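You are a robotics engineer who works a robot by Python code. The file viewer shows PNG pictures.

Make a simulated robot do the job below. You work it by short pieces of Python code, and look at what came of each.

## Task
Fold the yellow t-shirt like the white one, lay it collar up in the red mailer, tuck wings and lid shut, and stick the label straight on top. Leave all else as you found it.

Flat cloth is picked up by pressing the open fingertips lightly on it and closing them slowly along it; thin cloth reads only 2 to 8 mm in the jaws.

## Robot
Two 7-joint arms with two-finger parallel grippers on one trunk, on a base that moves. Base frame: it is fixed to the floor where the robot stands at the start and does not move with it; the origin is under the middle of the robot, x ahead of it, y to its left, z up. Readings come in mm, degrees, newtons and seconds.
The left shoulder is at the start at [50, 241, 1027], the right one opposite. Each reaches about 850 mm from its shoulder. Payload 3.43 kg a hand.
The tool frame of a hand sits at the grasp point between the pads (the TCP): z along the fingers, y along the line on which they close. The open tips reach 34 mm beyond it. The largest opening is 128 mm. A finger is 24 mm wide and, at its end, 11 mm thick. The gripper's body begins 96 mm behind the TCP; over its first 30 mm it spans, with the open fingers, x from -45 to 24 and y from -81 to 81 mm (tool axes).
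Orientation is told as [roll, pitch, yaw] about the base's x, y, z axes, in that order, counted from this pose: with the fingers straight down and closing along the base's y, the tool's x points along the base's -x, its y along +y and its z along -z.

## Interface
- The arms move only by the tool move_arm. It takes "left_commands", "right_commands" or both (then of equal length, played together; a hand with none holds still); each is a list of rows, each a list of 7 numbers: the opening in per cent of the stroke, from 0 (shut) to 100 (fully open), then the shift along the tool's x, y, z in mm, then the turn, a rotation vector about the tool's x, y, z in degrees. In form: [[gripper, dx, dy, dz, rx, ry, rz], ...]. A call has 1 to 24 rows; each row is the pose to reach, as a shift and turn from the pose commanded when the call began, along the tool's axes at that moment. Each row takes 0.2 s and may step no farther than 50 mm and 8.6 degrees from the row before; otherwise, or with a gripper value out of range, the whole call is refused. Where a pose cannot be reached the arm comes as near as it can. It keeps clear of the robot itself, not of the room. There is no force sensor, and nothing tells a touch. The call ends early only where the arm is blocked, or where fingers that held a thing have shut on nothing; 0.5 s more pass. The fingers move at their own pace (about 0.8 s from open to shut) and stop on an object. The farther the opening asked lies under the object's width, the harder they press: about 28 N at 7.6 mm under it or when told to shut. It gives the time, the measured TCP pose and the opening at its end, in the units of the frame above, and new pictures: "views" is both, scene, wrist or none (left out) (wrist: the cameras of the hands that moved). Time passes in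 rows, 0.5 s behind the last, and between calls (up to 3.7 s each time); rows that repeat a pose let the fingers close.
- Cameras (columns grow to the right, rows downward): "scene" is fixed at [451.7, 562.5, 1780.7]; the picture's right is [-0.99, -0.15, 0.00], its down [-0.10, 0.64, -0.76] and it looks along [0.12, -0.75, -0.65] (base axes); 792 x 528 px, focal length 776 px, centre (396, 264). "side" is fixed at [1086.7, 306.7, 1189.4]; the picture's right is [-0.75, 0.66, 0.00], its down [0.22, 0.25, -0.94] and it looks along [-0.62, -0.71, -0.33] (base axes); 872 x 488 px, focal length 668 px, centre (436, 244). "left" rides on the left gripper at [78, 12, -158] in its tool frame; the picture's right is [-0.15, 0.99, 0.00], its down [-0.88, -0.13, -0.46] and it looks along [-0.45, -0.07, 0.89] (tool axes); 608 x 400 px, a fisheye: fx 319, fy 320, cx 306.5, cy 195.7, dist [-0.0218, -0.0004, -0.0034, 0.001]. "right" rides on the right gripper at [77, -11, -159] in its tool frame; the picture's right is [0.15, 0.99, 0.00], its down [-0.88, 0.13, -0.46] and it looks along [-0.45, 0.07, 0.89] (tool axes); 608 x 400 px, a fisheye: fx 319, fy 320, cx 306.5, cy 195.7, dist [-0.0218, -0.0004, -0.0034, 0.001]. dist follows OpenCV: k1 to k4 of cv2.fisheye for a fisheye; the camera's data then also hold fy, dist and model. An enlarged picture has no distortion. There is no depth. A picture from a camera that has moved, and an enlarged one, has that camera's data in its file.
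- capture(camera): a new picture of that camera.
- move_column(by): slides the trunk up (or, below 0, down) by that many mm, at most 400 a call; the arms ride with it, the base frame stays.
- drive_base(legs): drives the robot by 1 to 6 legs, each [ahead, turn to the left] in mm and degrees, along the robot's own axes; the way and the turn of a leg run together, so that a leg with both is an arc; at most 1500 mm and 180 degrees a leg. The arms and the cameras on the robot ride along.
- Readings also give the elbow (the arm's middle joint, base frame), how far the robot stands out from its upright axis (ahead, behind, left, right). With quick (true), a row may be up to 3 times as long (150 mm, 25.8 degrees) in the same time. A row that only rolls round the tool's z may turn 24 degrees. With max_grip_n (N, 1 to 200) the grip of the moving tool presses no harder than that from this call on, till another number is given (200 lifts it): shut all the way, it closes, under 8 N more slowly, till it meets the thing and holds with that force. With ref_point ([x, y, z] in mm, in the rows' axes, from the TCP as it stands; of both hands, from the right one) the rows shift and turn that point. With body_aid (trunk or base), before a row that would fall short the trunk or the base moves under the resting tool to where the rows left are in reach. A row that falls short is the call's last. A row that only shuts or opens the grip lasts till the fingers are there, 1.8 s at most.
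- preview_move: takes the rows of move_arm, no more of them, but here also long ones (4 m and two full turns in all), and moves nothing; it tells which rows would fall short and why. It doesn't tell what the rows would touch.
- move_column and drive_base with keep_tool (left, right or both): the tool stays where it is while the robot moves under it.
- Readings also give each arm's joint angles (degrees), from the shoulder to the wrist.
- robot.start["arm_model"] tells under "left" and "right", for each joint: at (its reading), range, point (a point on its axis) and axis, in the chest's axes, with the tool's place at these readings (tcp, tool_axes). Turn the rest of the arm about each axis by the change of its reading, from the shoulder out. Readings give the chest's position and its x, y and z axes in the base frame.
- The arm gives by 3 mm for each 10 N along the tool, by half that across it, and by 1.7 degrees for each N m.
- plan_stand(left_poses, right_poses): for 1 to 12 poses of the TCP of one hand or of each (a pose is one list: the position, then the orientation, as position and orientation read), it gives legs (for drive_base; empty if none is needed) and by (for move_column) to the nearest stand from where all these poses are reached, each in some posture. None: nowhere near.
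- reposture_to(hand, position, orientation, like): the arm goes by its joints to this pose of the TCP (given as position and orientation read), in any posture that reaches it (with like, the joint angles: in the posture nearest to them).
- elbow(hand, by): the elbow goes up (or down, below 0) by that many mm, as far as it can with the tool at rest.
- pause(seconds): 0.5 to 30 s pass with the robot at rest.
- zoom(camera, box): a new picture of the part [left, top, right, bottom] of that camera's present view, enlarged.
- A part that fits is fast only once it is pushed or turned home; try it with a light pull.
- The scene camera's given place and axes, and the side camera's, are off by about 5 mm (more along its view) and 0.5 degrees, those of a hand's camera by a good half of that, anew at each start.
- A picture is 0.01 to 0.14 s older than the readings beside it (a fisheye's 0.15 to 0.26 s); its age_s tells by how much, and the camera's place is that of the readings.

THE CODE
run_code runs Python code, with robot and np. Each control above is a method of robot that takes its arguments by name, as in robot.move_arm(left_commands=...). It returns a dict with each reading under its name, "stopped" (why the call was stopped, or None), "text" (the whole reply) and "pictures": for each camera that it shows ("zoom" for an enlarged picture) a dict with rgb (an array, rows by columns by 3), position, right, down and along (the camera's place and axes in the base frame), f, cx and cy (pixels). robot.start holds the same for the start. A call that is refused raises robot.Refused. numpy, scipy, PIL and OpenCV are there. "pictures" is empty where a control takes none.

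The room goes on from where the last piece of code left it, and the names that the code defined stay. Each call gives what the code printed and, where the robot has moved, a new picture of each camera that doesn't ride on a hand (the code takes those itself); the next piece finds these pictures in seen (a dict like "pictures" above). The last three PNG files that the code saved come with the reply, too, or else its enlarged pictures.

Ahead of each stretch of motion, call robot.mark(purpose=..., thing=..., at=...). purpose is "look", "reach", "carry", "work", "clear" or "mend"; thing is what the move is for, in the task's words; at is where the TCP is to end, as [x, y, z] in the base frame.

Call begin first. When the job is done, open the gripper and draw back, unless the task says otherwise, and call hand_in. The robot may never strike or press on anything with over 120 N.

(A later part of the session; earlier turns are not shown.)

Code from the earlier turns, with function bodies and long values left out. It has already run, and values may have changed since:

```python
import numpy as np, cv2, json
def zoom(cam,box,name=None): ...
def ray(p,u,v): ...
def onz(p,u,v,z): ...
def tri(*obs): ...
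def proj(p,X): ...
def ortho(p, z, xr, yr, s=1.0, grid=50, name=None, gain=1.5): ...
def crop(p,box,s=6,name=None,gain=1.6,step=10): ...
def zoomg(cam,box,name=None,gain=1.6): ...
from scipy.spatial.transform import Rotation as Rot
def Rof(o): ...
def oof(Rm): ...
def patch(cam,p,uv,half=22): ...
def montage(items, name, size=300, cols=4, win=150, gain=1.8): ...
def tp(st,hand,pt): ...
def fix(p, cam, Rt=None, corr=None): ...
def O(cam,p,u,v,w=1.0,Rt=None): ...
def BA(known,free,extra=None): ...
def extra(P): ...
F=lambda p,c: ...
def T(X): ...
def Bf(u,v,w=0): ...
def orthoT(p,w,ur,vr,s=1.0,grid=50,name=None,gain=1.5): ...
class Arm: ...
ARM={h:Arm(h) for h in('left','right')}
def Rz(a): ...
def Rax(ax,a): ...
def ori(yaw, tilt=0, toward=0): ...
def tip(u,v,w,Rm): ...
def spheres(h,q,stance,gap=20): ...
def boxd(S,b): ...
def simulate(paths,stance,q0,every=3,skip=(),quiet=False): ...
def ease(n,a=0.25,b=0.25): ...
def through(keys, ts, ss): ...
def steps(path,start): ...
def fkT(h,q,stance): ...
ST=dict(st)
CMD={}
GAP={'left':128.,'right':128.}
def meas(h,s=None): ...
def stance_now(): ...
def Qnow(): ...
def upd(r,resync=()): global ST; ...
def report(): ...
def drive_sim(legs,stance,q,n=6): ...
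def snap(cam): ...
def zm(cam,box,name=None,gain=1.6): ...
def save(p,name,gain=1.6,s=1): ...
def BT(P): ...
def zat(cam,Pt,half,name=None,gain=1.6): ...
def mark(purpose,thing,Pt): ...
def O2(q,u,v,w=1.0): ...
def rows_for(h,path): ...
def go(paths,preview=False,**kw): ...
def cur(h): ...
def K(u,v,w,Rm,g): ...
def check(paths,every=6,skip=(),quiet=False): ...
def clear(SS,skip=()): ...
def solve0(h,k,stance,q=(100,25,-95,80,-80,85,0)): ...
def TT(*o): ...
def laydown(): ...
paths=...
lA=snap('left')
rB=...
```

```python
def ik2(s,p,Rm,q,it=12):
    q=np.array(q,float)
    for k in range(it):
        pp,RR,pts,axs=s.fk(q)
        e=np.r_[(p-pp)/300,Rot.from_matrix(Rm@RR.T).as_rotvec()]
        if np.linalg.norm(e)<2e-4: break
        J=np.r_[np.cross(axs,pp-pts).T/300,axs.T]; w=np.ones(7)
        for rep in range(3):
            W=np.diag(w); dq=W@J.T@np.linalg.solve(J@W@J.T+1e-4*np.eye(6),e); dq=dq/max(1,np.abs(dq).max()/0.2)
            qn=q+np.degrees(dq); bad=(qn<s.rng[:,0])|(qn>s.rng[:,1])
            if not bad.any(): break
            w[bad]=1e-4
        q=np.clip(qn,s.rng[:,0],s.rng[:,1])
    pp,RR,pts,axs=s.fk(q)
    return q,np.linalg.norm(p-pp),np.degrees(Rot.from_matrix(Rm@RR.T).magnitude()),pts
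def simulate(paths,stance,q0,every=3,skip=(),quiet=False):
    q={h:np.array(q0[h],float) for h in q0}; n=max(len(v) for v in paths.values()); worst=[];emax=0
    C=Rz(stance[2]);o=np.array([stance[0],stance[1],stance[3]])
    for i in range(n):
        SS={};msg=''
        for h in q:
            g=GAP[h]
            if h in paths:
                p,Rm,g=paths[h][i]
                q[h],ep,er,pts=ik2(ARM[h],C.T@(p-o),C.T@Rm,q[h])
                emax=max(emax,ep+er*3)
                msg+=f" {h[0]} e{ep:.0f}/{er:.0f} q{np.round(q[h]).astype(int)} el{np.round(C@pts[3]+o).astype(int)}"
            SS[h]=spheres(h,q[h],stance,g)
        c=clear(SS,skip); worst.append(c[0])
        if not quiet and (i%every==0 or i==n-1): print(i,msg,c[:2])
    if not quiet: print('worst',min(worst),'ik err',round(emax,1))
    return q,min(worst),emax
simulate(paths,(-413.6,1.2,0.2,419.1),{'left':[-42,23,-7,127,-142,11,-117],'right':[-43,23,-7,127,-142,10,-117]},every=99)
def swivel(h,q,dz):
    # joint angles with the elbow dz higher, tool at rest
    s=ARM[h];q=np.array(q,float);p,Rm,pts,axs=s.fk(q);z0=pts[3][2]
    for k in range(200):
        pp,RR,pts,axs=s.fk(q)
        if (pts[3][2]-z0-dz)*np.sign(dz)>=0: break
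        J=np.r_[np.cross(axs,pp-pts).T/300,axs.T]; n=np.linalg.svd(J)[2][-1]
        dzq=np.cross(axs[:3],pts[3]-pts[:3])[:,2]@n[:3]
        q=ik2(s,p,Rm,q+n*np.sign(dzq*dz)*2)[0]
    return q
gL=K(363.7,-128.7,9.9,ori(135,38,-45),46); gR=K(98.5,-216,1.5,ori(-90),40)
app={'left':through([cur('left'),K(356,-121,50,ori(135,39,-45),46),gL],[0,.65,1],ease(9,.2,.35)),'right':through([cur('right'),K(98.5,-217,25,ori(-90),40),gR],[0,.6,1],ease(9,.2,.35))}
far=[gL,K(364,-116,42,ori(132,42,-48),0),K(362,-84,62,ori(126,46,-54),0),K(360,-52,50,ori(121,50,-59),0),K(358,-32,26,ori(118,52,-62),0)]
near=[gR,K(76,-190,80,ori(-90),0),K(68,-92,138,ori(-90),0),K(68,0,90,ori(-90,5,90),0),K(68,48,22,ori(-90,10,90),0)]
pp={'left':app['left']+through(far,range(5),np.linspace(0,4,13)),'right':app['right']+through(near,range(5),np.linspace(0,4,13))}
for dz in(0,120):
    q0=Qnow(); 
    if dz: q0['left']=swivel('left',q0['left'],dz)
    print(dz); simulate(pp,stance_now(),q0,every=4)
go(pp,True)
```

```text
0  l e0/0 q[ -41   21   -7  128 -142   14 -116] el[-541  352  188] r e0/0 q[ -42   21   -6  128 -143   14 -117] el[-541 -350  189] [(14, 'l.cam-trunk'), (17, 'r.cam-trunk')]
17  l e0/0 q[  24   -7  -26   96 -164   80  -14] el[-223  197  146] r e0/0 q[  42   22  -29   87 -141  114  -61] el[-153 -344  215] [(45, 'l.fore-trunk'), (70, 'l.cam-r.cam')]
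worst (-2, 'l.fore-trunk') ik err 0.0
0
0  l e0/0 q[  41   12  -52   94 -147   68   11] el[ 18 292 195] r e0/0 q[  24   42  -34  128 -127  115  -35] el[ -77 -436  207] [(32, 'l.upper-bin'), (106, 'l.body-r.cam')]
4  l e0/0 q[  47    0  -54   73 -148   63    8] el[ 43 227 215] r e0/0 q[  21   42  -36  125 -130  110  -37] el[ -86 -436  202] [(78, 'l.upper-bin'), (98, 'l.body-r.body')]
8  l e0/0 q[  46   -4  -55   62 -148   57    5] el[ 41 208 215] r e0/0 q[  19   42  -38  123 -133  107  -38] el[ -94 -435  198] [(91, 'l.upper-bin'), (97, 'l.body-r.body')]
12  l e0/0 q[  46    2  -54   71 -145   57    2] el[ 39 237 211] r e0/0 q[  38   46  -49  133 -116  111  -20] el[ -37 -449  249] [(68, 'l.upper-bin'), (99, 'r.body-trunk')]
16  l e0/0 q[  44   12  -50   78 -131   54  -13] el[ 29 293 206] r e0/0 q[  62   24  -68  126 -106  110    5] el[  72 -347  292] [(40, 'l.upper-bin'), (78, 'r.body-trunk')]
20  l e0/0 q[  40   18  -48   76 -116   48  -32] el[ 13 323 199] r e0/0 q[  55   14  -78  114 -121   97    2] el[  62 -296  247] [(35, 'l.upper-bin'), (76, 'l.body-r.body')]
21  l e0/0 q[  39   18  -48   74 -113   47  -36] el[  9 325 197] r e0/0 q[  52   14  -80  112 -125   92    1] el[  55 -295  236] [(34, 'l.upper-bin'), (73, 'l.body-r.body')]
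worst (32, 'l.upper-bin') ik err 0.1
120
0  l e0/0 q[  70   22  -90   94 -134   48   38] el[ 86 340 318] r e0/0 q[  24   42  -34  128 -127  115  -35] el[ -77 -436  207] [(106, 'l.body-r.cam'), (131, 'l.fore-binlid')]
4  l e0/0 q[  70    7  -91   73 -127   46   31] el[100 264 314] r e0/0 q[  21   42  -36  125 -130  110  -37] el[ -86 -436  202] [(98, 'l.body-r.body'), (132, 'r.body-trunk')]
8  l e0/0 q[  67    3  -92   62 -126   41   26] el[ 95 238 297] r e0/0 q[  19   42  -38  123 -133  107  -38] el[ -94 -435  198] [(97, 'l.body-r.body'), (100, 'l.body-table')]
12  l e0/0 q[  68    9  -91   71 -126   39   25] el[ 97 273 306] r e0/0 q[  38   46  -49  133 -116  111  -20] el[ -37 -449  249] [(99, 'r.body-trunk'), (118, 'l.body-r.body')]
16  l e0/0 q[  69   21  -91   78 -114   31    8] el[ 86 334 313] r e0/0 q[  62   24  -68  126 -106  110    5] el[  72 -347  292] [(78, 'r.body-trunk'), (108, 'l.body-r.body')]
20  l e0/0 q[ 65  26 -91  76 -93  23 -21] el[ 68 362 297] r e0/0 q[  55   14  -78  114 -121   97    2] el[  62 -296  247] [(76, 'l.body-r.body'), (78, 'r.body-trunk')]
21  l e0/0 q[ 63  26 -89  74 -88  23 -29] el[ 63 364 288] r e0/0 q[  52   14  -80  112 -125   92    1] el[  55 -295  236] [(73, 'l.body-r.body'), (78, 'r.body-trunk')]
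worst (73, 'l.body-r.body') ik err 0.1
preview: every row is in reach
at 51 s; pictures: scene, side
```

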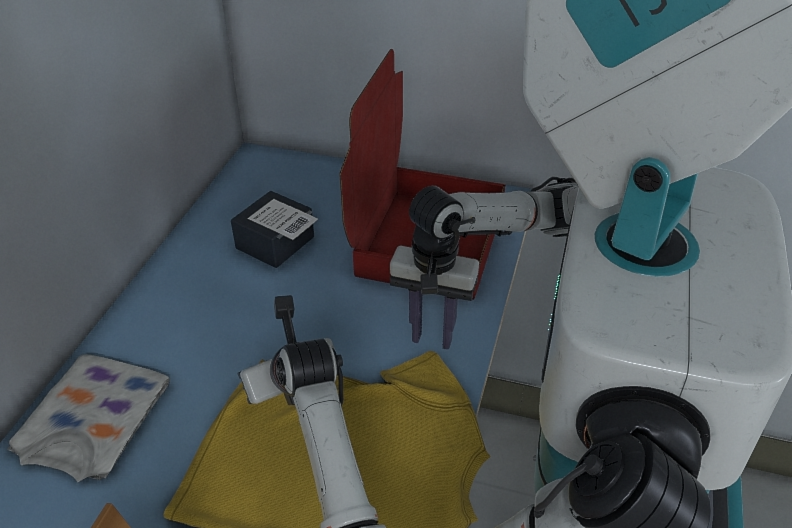

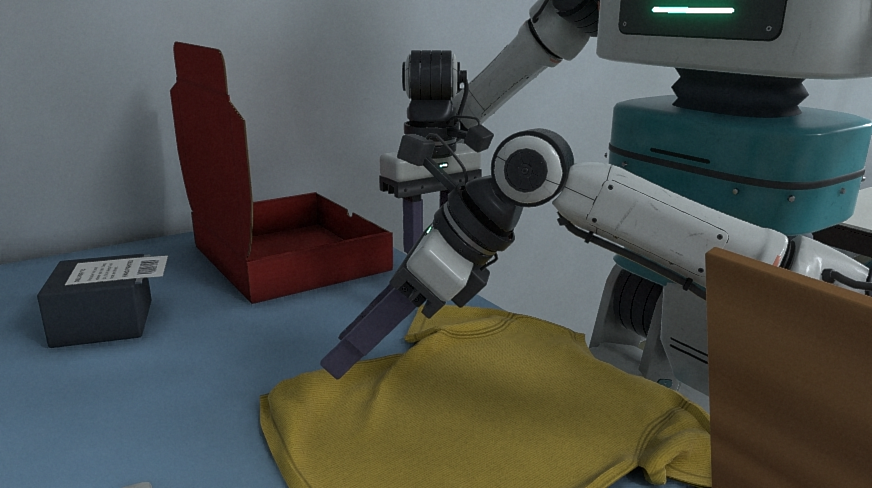

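```python
mark('reach','yellow t-shirt',gL[0])
r=robot.elbow(hand='left',by=120); upd(r); report()
go(app)
a=zm('left',[220,90,400,270],'a',1.6); b=zm('right',[220,90,400,270],'b',2.0); c=zat('side',[360,-125,15],45,'c',1.8)
```

```text
t 52.8 stopped None stance [-240.7    1.8    0.2  419.7]
left tip [312.8 -58.9  80. ] meas-cmd [-0.2  0.3  0.3] rot [ 0.  -0.   0.1] gap 42.8 q [  69   24  -90   96 -135   49   39] el [ 82. 350. 318.]
right tip [  96.  -220.    55.4] meas-cmd [-0.2  0.3  0.5] rot [0. 0. 0.] gap 40.0 q [  24   41  -34  128 -126  116  -35] el [ -76. -436.  208.]
EXTRA ["left joints allow a turn about the tool's z of: [220.0, -180.0]", "right joints allow a turn about the tool's z of: [220.0, -150.0]"]
t 55.0 stopped None stance [-241.     1.9    0.2  420.5]
left tip [ 363.  -128.9   10.7] meas-cmd [-0.7 -0.1  0.8] rot [-0.2  0.  -0. ] gap 45.9 q [  67    3  -92   62 -126   41   26] el [ 93. 238. 296.]
right tip [  98.4 -216.1    3.8] meas-cmd [-0.1 -0.   2.3] rot [-0.1  0.  -0. ] gap 40.0 q [  28   48  -49  123 -127  100  -32] el [ -74. -459.  234.]
at 55 s; pictures: scene, side, a.png, b.png, c.png
```

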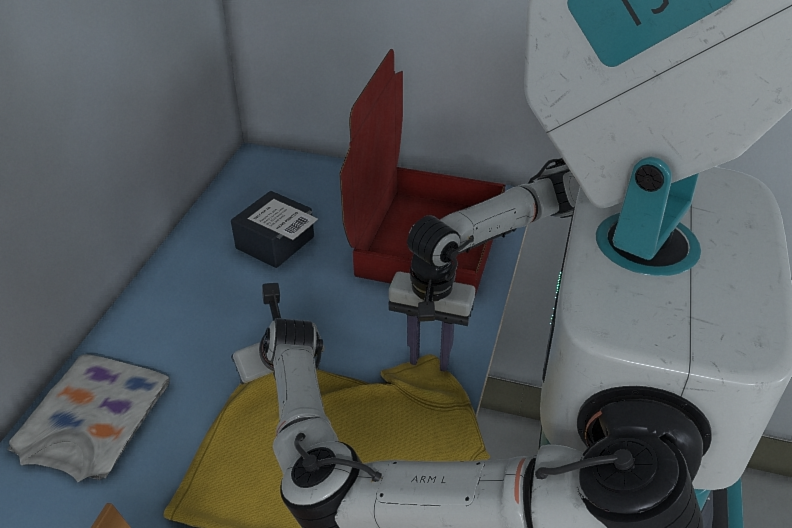

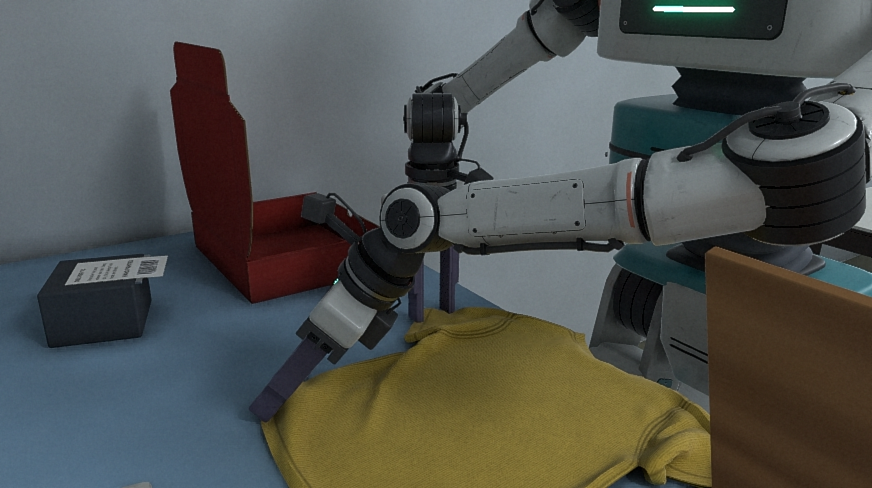

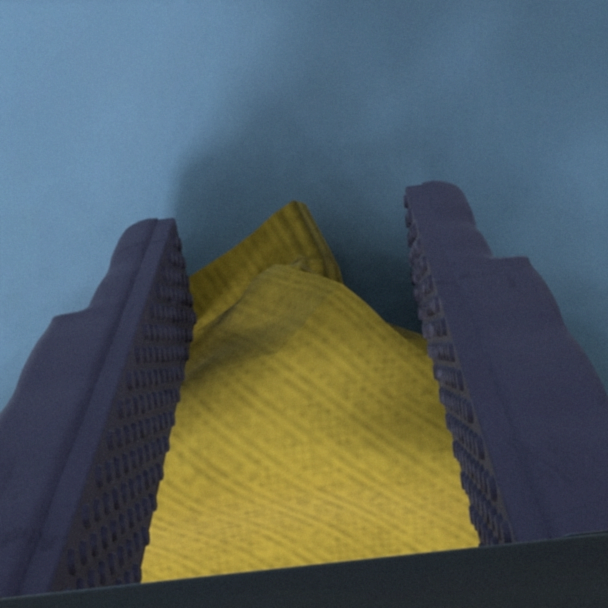

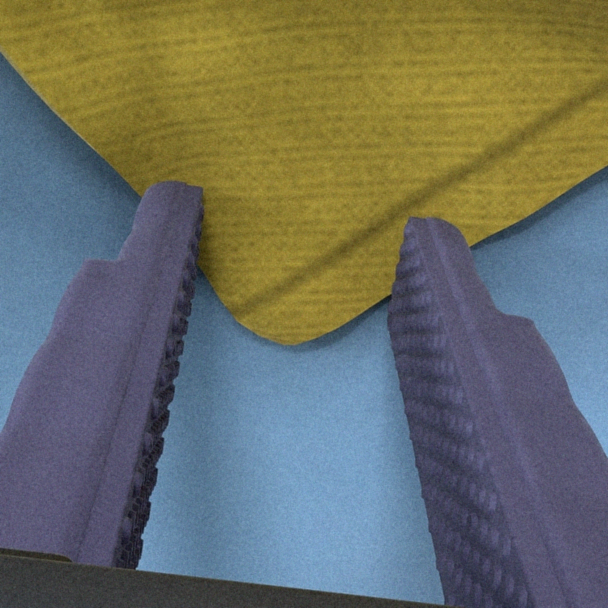

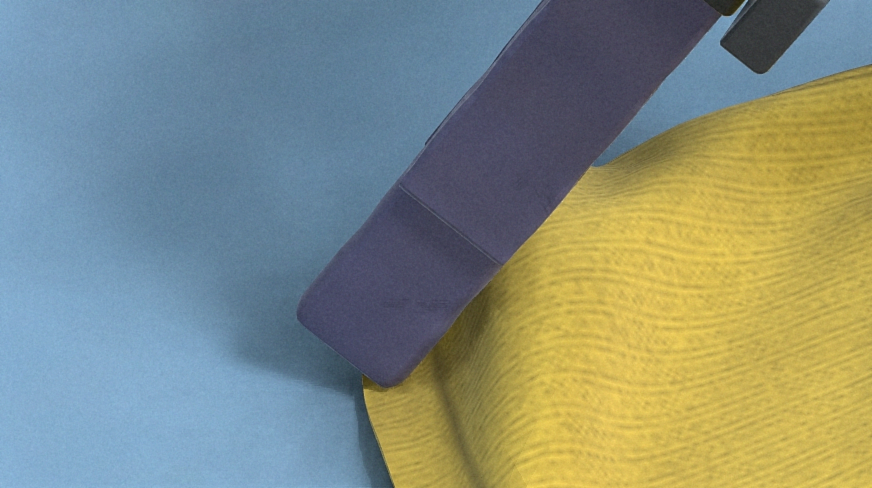

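```python
def close(hands,dz={},n=7):
    P={}
    for h in hands:
        p,Rm,g=cur(h)
        P[h]=[(p+[0,0,dz.get(h,0)],Rm,gg) for gg in list(np.linspace(g,0,n+1)[1:])+[0]]
    return go(P)
mark('work','yellow t-shirt',CMD['left'][0])
close(('left','right'),{'left':-1.2})
a=zm('left',[220,90,400,270],'a',1.6); b=zm('right',[220,90,400,270],'b',2.0); c=zat('side',[360,-125,15],45,'c',1.8)
```

```text
EXTRA ["left joints allow a turn about the tool's z of: [220.0, -180.0]", "right joints allow a turn about the tool's z of: [220.0, -150.0]"]
t 58.7 stopped None stance [-241.     2.     0.2  420.4]
left tip [ 362.8 -128.3   10.4] meas-cmd [-0.9  0.5  1.6] rot [-0.2 -0.1 -0.1] gap 3.1 q [  67    3  -92   62 -126   41   26] el [ 93. 238. 296.]
right tip [  98.3 -215.3    3.9] meas-cmd [-0.3  0.7  2.4] rot [-0.  -0.3 -0.1] gap 3.9 q [  28   48  -49  124 -127  100  -32] el [ -74. -460.  234.]
at 59 s; pictures: scene, side, a.png, b.png, c.png
```

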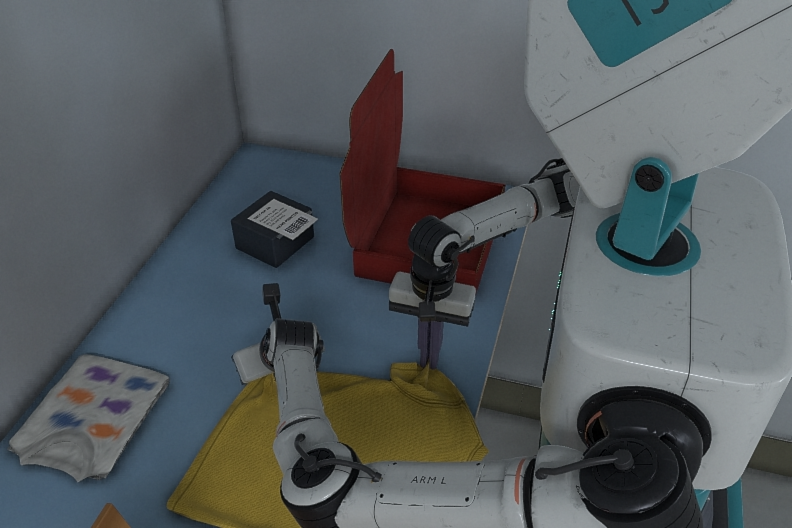

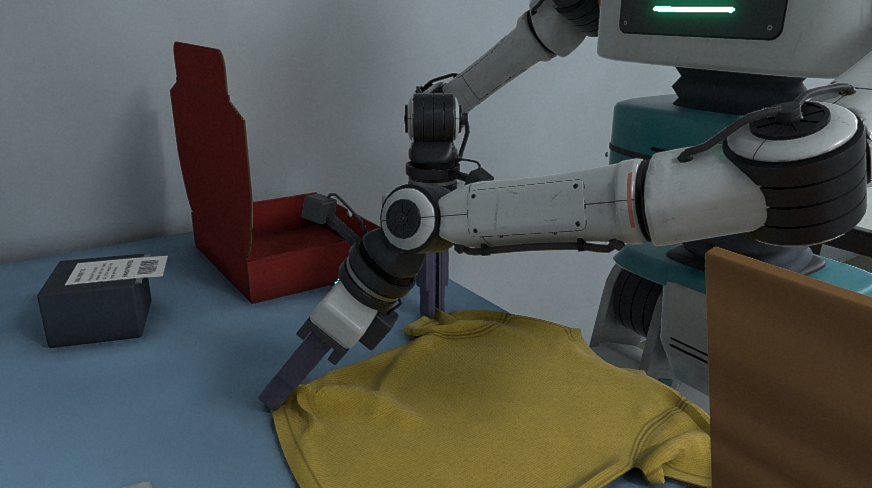

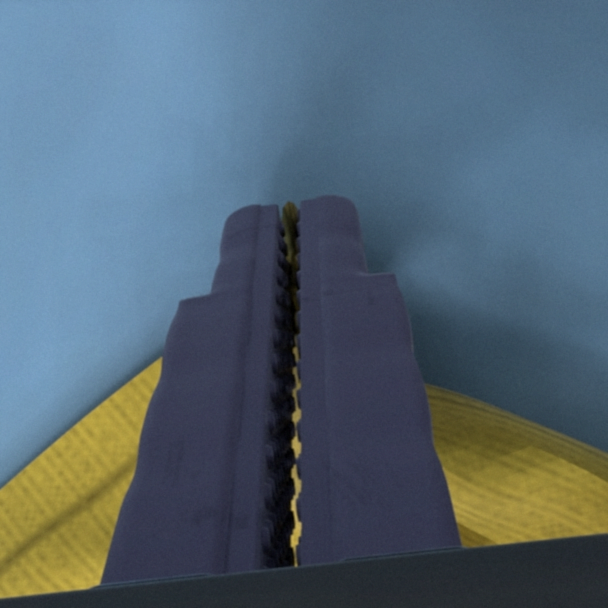

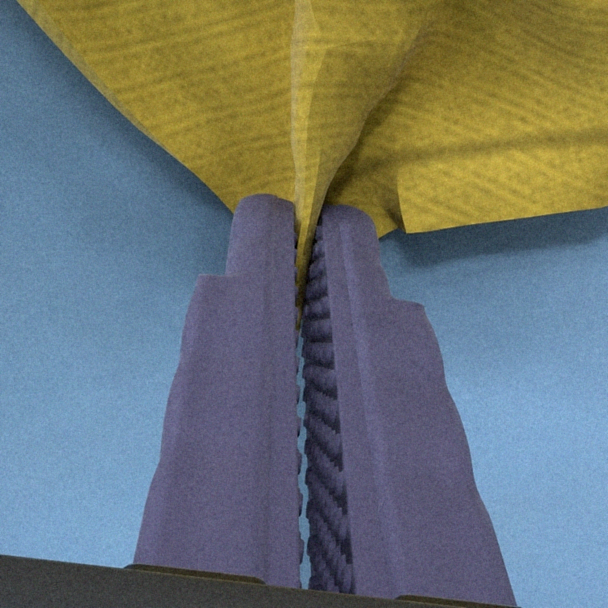

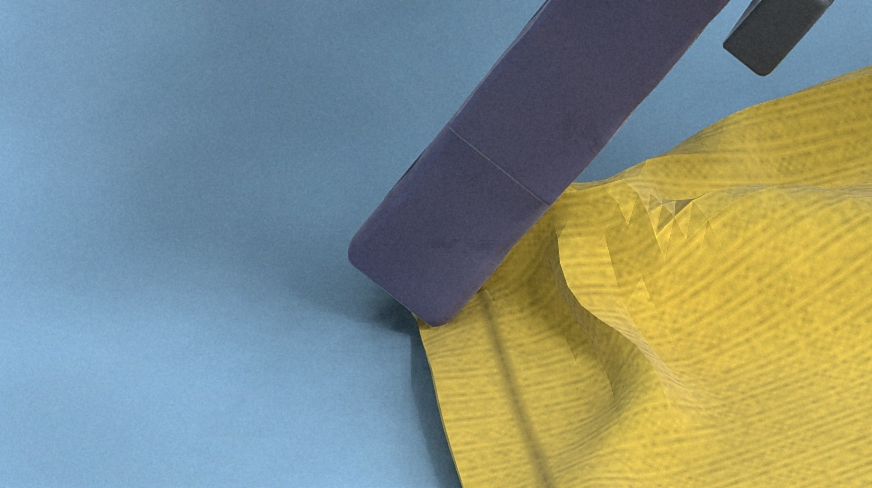

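```python
far=[cur('left'),K(383,-134,32,ori(138,37,-42),0),K(388,-108,66,ori(143,36,-37),0),K(388,-74,68,ori(150,35,-30),0),K(387,-42,36,ori(158,34,-22),0)]
near=[cur('right'),K(72,-204,58,ori(-94),0),K(64,-130,128,ori(-94),0),K(64,-52,118,ori(-90),0),K(66,14,36,ori(-86),0)]
ss=ease(20,.15,.25)*4
paths={'left':through(far,range(5),ss),'right':through(near,range(5),ss)}
_,w,e=check(paths,every=5); r=go(paths,True)
if 'every row' in r['text'] and w[0]>15:
    mark('work','yellow t-shirt',paths['right'][-1][0]); go(paths)
    save(snap('left'),'a',1.6,1.5);save(snap('right'),'b',1.8,1.5)
    orthoT(snap('side'),8,(-120,520),(-400,300),1.4,name='o2')
```

```text
left 20 max step [12.4  1.9]
right 20 max step [29.4  1. ]
0  l e0/0 q[  67    2  -92   61 -125   41   25] el[ 93 234 297] r e0/0 q[  28   48  -49  124 -127  100  -32] el[ -75 -460  235] [(99, 'l.body-r.body'), (100, 'l.body-table')]
5  l e0/0 q[  70   -1  -90   58 -123   45   26] el[ 99 219 314] r e0/0 q[  33   46  -45  134 -119  112  -19] el[ -56 -451  238] [(97, 'r.body-trunk'), (117, 'l.body-r.body')]
10  l e0/0 q[  73    4  -89   66 -126   52   36] el[105 248 329] r e0/0 q[  57   30  -63  131 -107  114    3] el[  48 -378  278] [(75, 'r.body-trunk'), (90, 'l.wrist-r.body')]
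15  l e0/0 q[  72    8  -90   71 -131   57   47] el[103 268 325] r e0/0 q[  57   15  -73  119 -116  110    2] el[  68 -300  259] [(50, 'l.fore-r.body'), (76, 'r.body-trunk')]
19  l e0/0 q[  70    9  -90   71 -134   57   52] el[ 99 271 315] r e0/0 q[  54   11  -79  111 -123  104   -2] el[  61 -280  243] [(44, 'l.fore-r.body'), (77, 'r.body-trunk')]
worst (44, 'l.fore-r.body') ik err 0.0
preview: every row is in reach
EXTRA ["left joints allow a turn about the tool's z of: [250.0, -150.0]", "right joints allow a turn about the tool's z of: [180.0, -180.0]"]
t 63.1 stopped None stance [-240.6    1.7    0.2  419.1]
left tip [386.5 -41.8  36.1] meas-cmd [-0.6  0.2  0. ] rot [-0.1 -0.2 -0. ] gap 3.1 q [  70    9  -90   72 -134   57   52] el [ 99. 272. 314.]
right tip [66.1 14.2 36.5] meas-cmd [0.2 0.3 0.5] rot [-0.1  0.2 -0.2] gap 3.9 q [  68   12  -91  111 -112   92    5] el [  94. -285.  302.]
at 63 s; pictures: scene, side, a.png, b.png, o2.png
```

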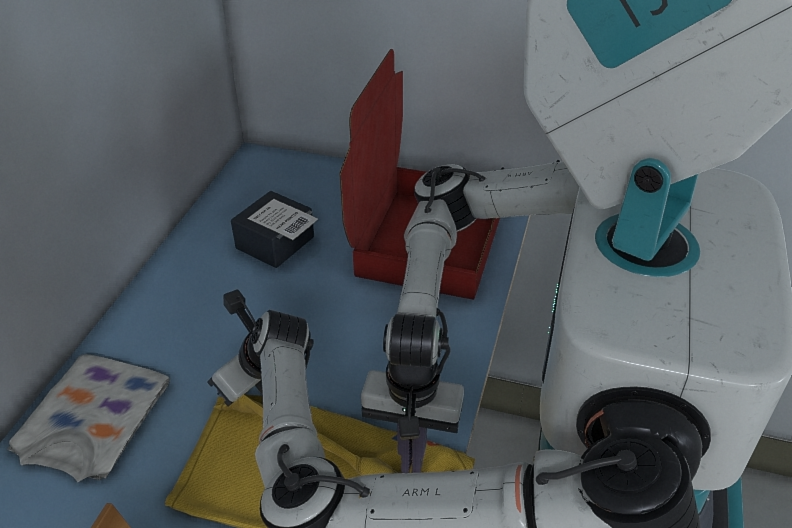

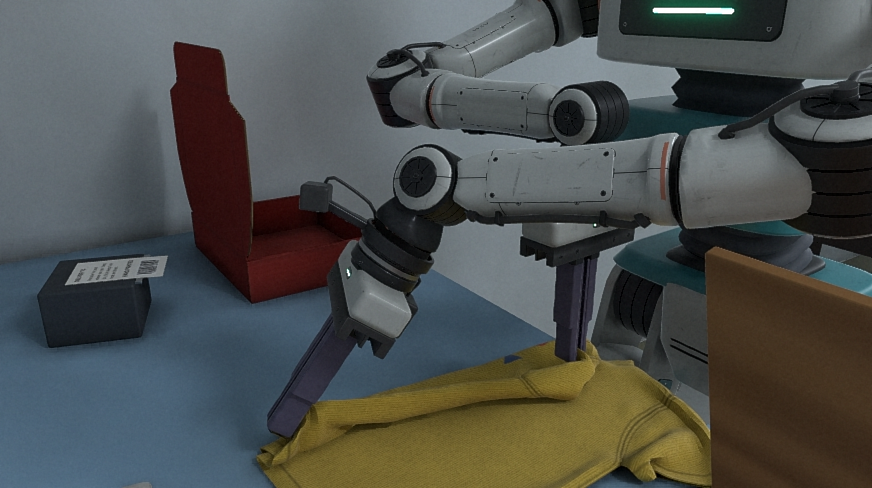

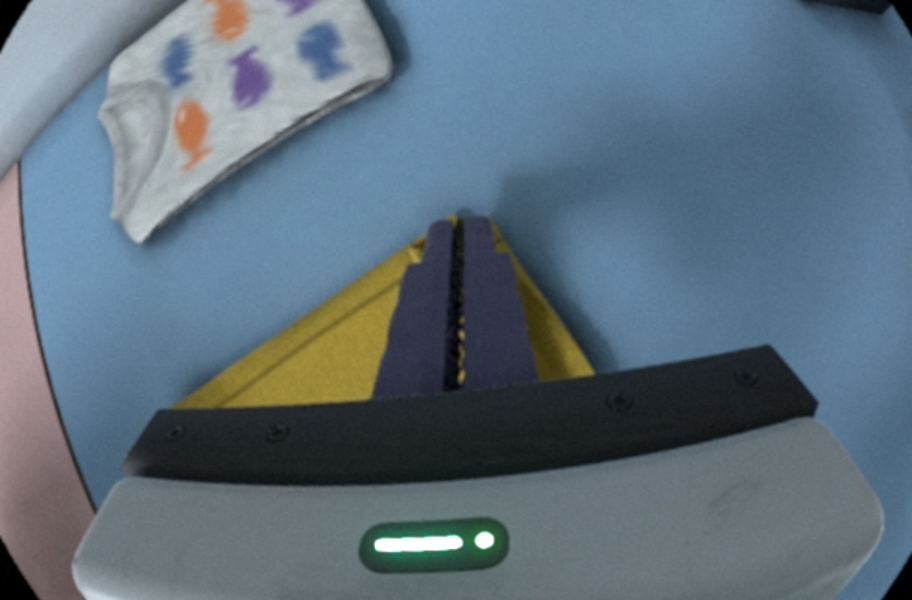

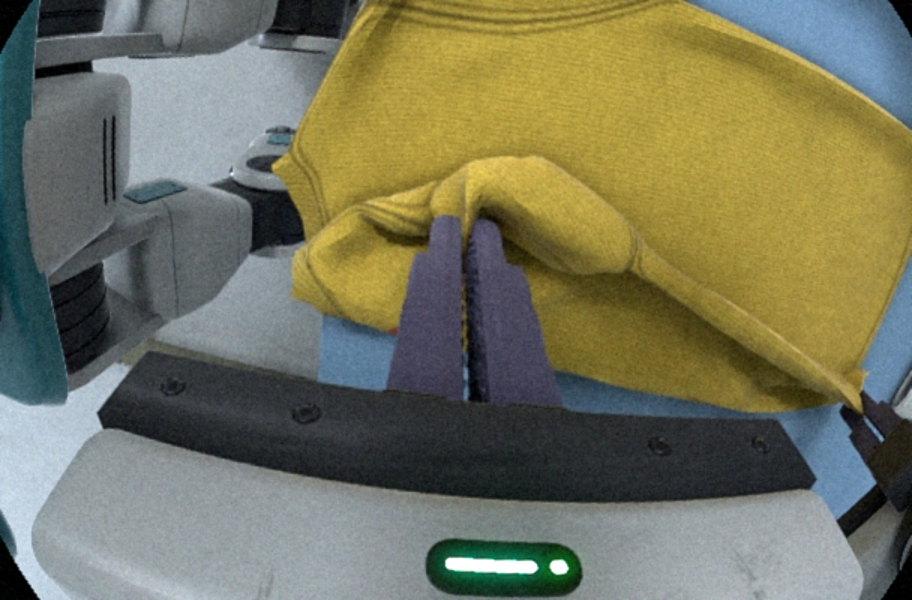

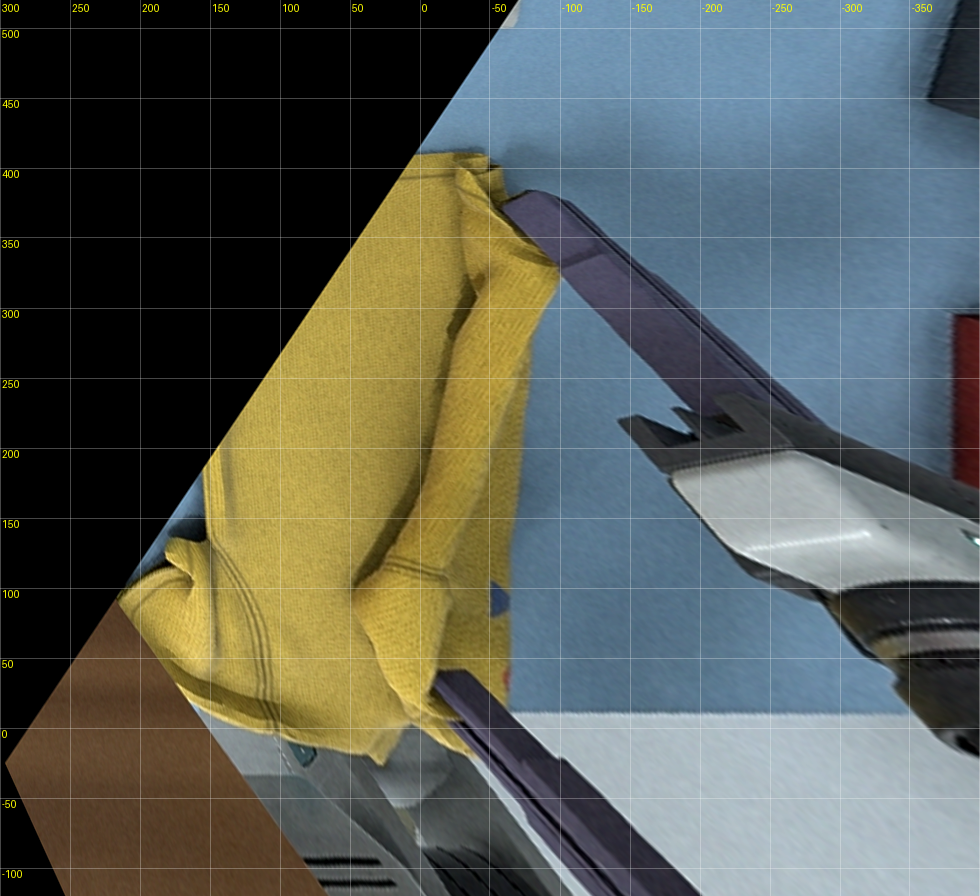

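```python
rB=snap('right')
orthoT(rB,8,(-80,450),(-160,230),2,name='o1',gain=1.8)
a=zm('side',[240,320,660,488],'a',1.8); b=zm('right',[400,150,608,310],'b',1.9)
```

```text
at 63 s; pictures: o1.png, a.png, b.png
```

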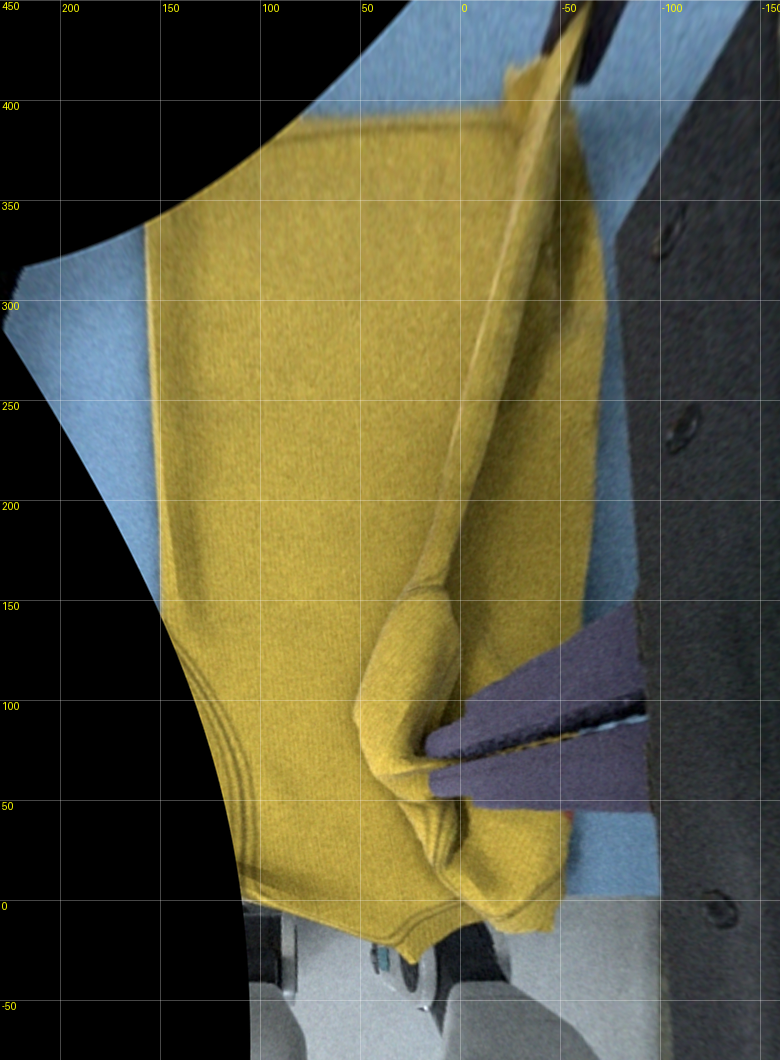

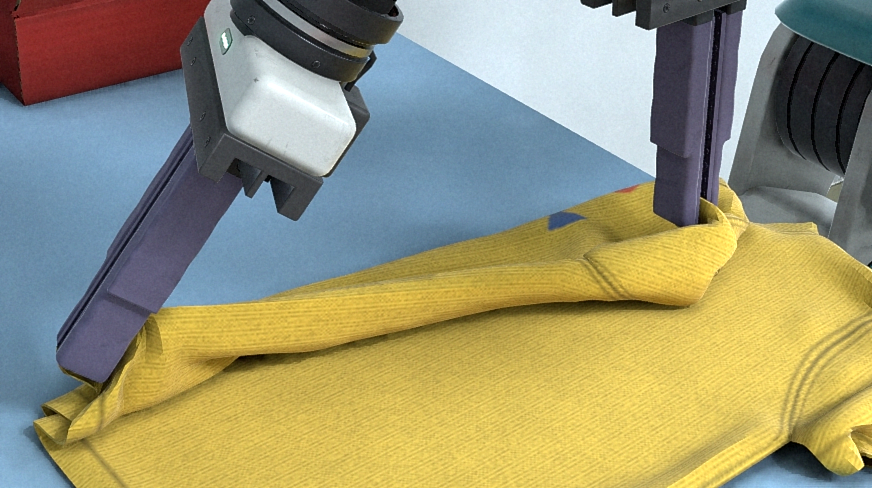

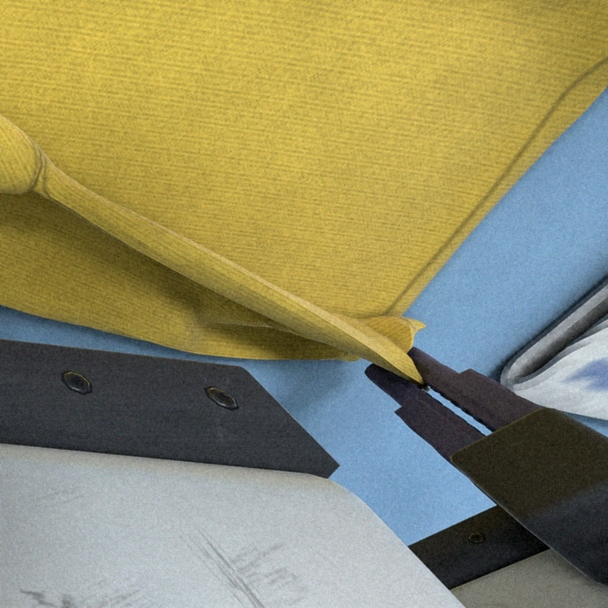

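```python
far=[cur('left'),K(386,-68,56,ori(150,35,-30),0),K(385,-98,64,ori(143,38,-37),0)]
near=[cur('right'),K(62,-35,88,ori(-84),0),K(58,-86,114,ori(-80),0)]
ss=ease(10,.25,.3)*2
paths={'left':through(far,range(3),ss),'right':through(near,range(3),ss)}
mark('mend','yellow t-shirt',paths['right'][-1][0]); go(paths)
rB=snap('right'); save(rB,'b',1.8,1.5)
orthoT(rB,4,(-80,450),(-200,230),2,name='o1',gain=1.8)
a=zm('side',[240,250,720,488],'a',1.8)
```

```text
EXTRA ["left joints allow a turn about the tool's z of: [230.0, -170.0]", "right joints allow a turn about the tool's z of: [180.0, -170.0]"]
t 65.7 stopped None stance [-240.6    1.6    0.2  419.1]
left tip [384.1 -98.8  64.3] meas-cmd [-0.8 -0.9  0.4] rot [0.1 0.2 0.2] gap 3.1 q [  72    6  -89   69 -128   50   36] el [104. 259. 322.]
right tip [ 58.3 -86.1 114.3] meas-cmd [ 0.4 -0.2  0.3] rot [ 0.2  0.1 -0.3] gap 3.9 q [  75   32  -83  130 -101   97   -3] el [  75. -385.  348.]
at 66 s; pictures: scene, side, b.png, o1.png, a.png
```

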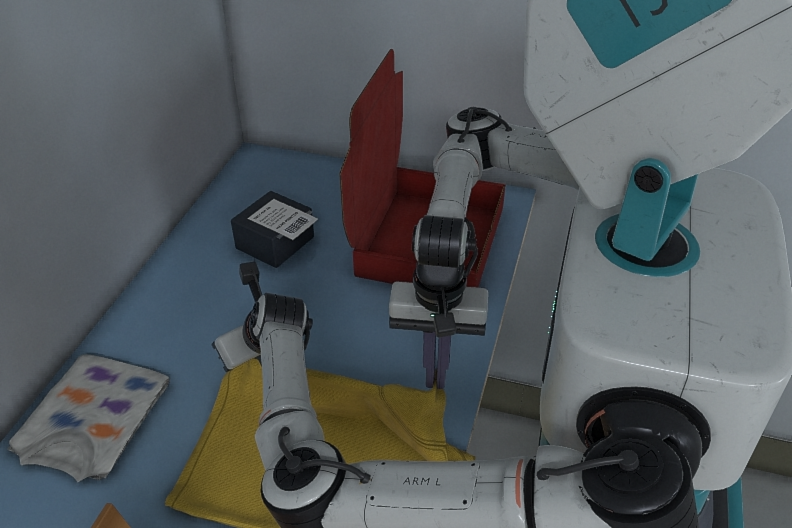

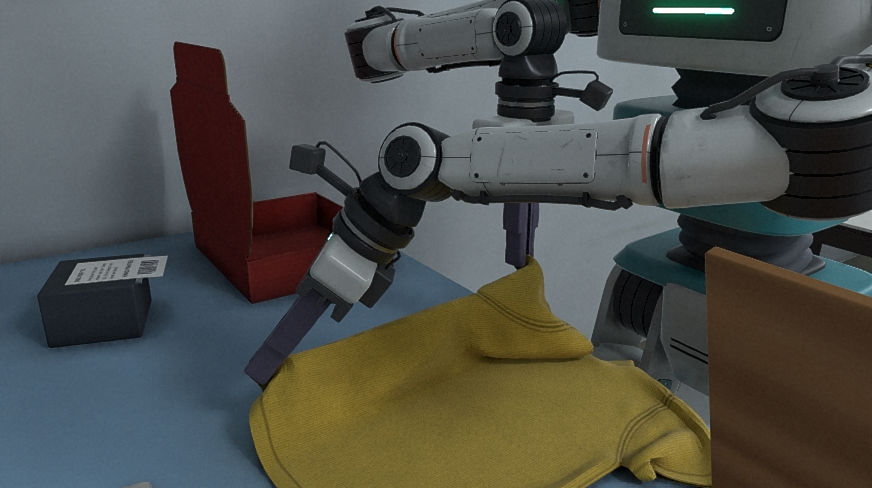

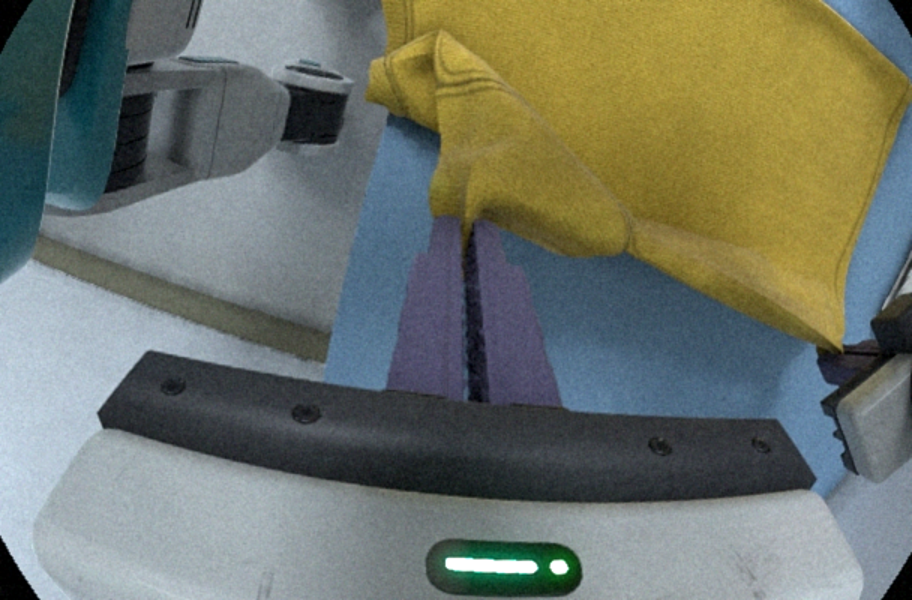

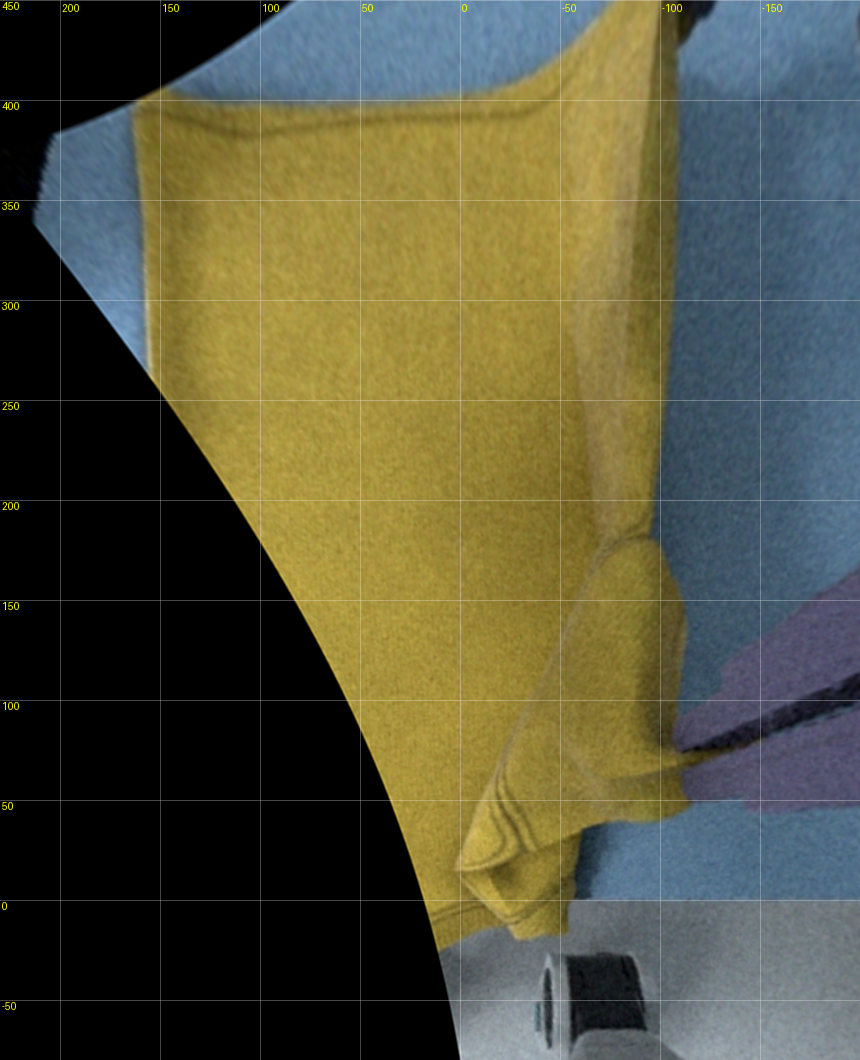

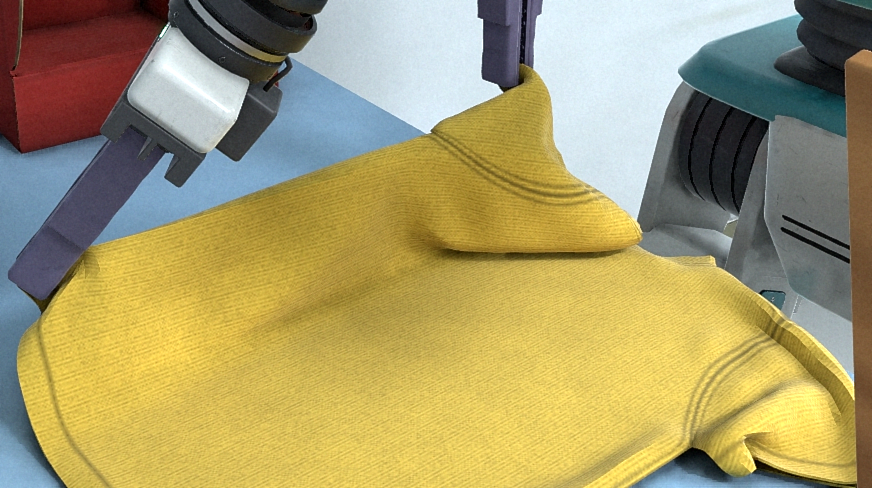

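```python
far=[cur('left'),K(381,-106,64,ori(143,38,-37),0)]
near=[cur('right'),K(56,-150,128,ori(-84),0)]
ss=ease(6,.25,.35)
paths={'left':through(far,range(2),ss),'right':through(near,range(2),ss)}
mark('mend','yellow t-shirt',paths['right'][-1][0]); go(paths)
rB=snap('right'); save(rB,'b',1.8,1.5)
orthoT(snap('scene'),4,(-80,450),(-250,230),2,name='o1',gain=1.6)
a=zm('side',[240,230,720,488],'a',1.8)
```

```text
EXTRA ["left joints allow a turn about the tool's z of: [230.0, -170.0]", "right joints allow a turn about the tool's z of: [180.0, -160.0]"]
t 67.6 stopped None stance [-240.6    1.8    0.2  419.1]
left tip [ 379.8 -106.5   64.3] meas-cmd [-1.1 -0.5  0.4] rot [-0.1  0.3  0.2] gap 3.1 q [  72    5  -89   69 -129   50   37] el [103. 254. 322.]
right tip [  55.9 -150.   127.9] meas-cmd [-0.2 -0.3 -0.1] rot [ 0.4 -0.2 -0.1] gap 3.9 q [ 75  46 -80 137 -98  97  -7] el [  31. -450.  364.]
at 68 s; pictures: scene, side, b.png, o1.png, a.png
```

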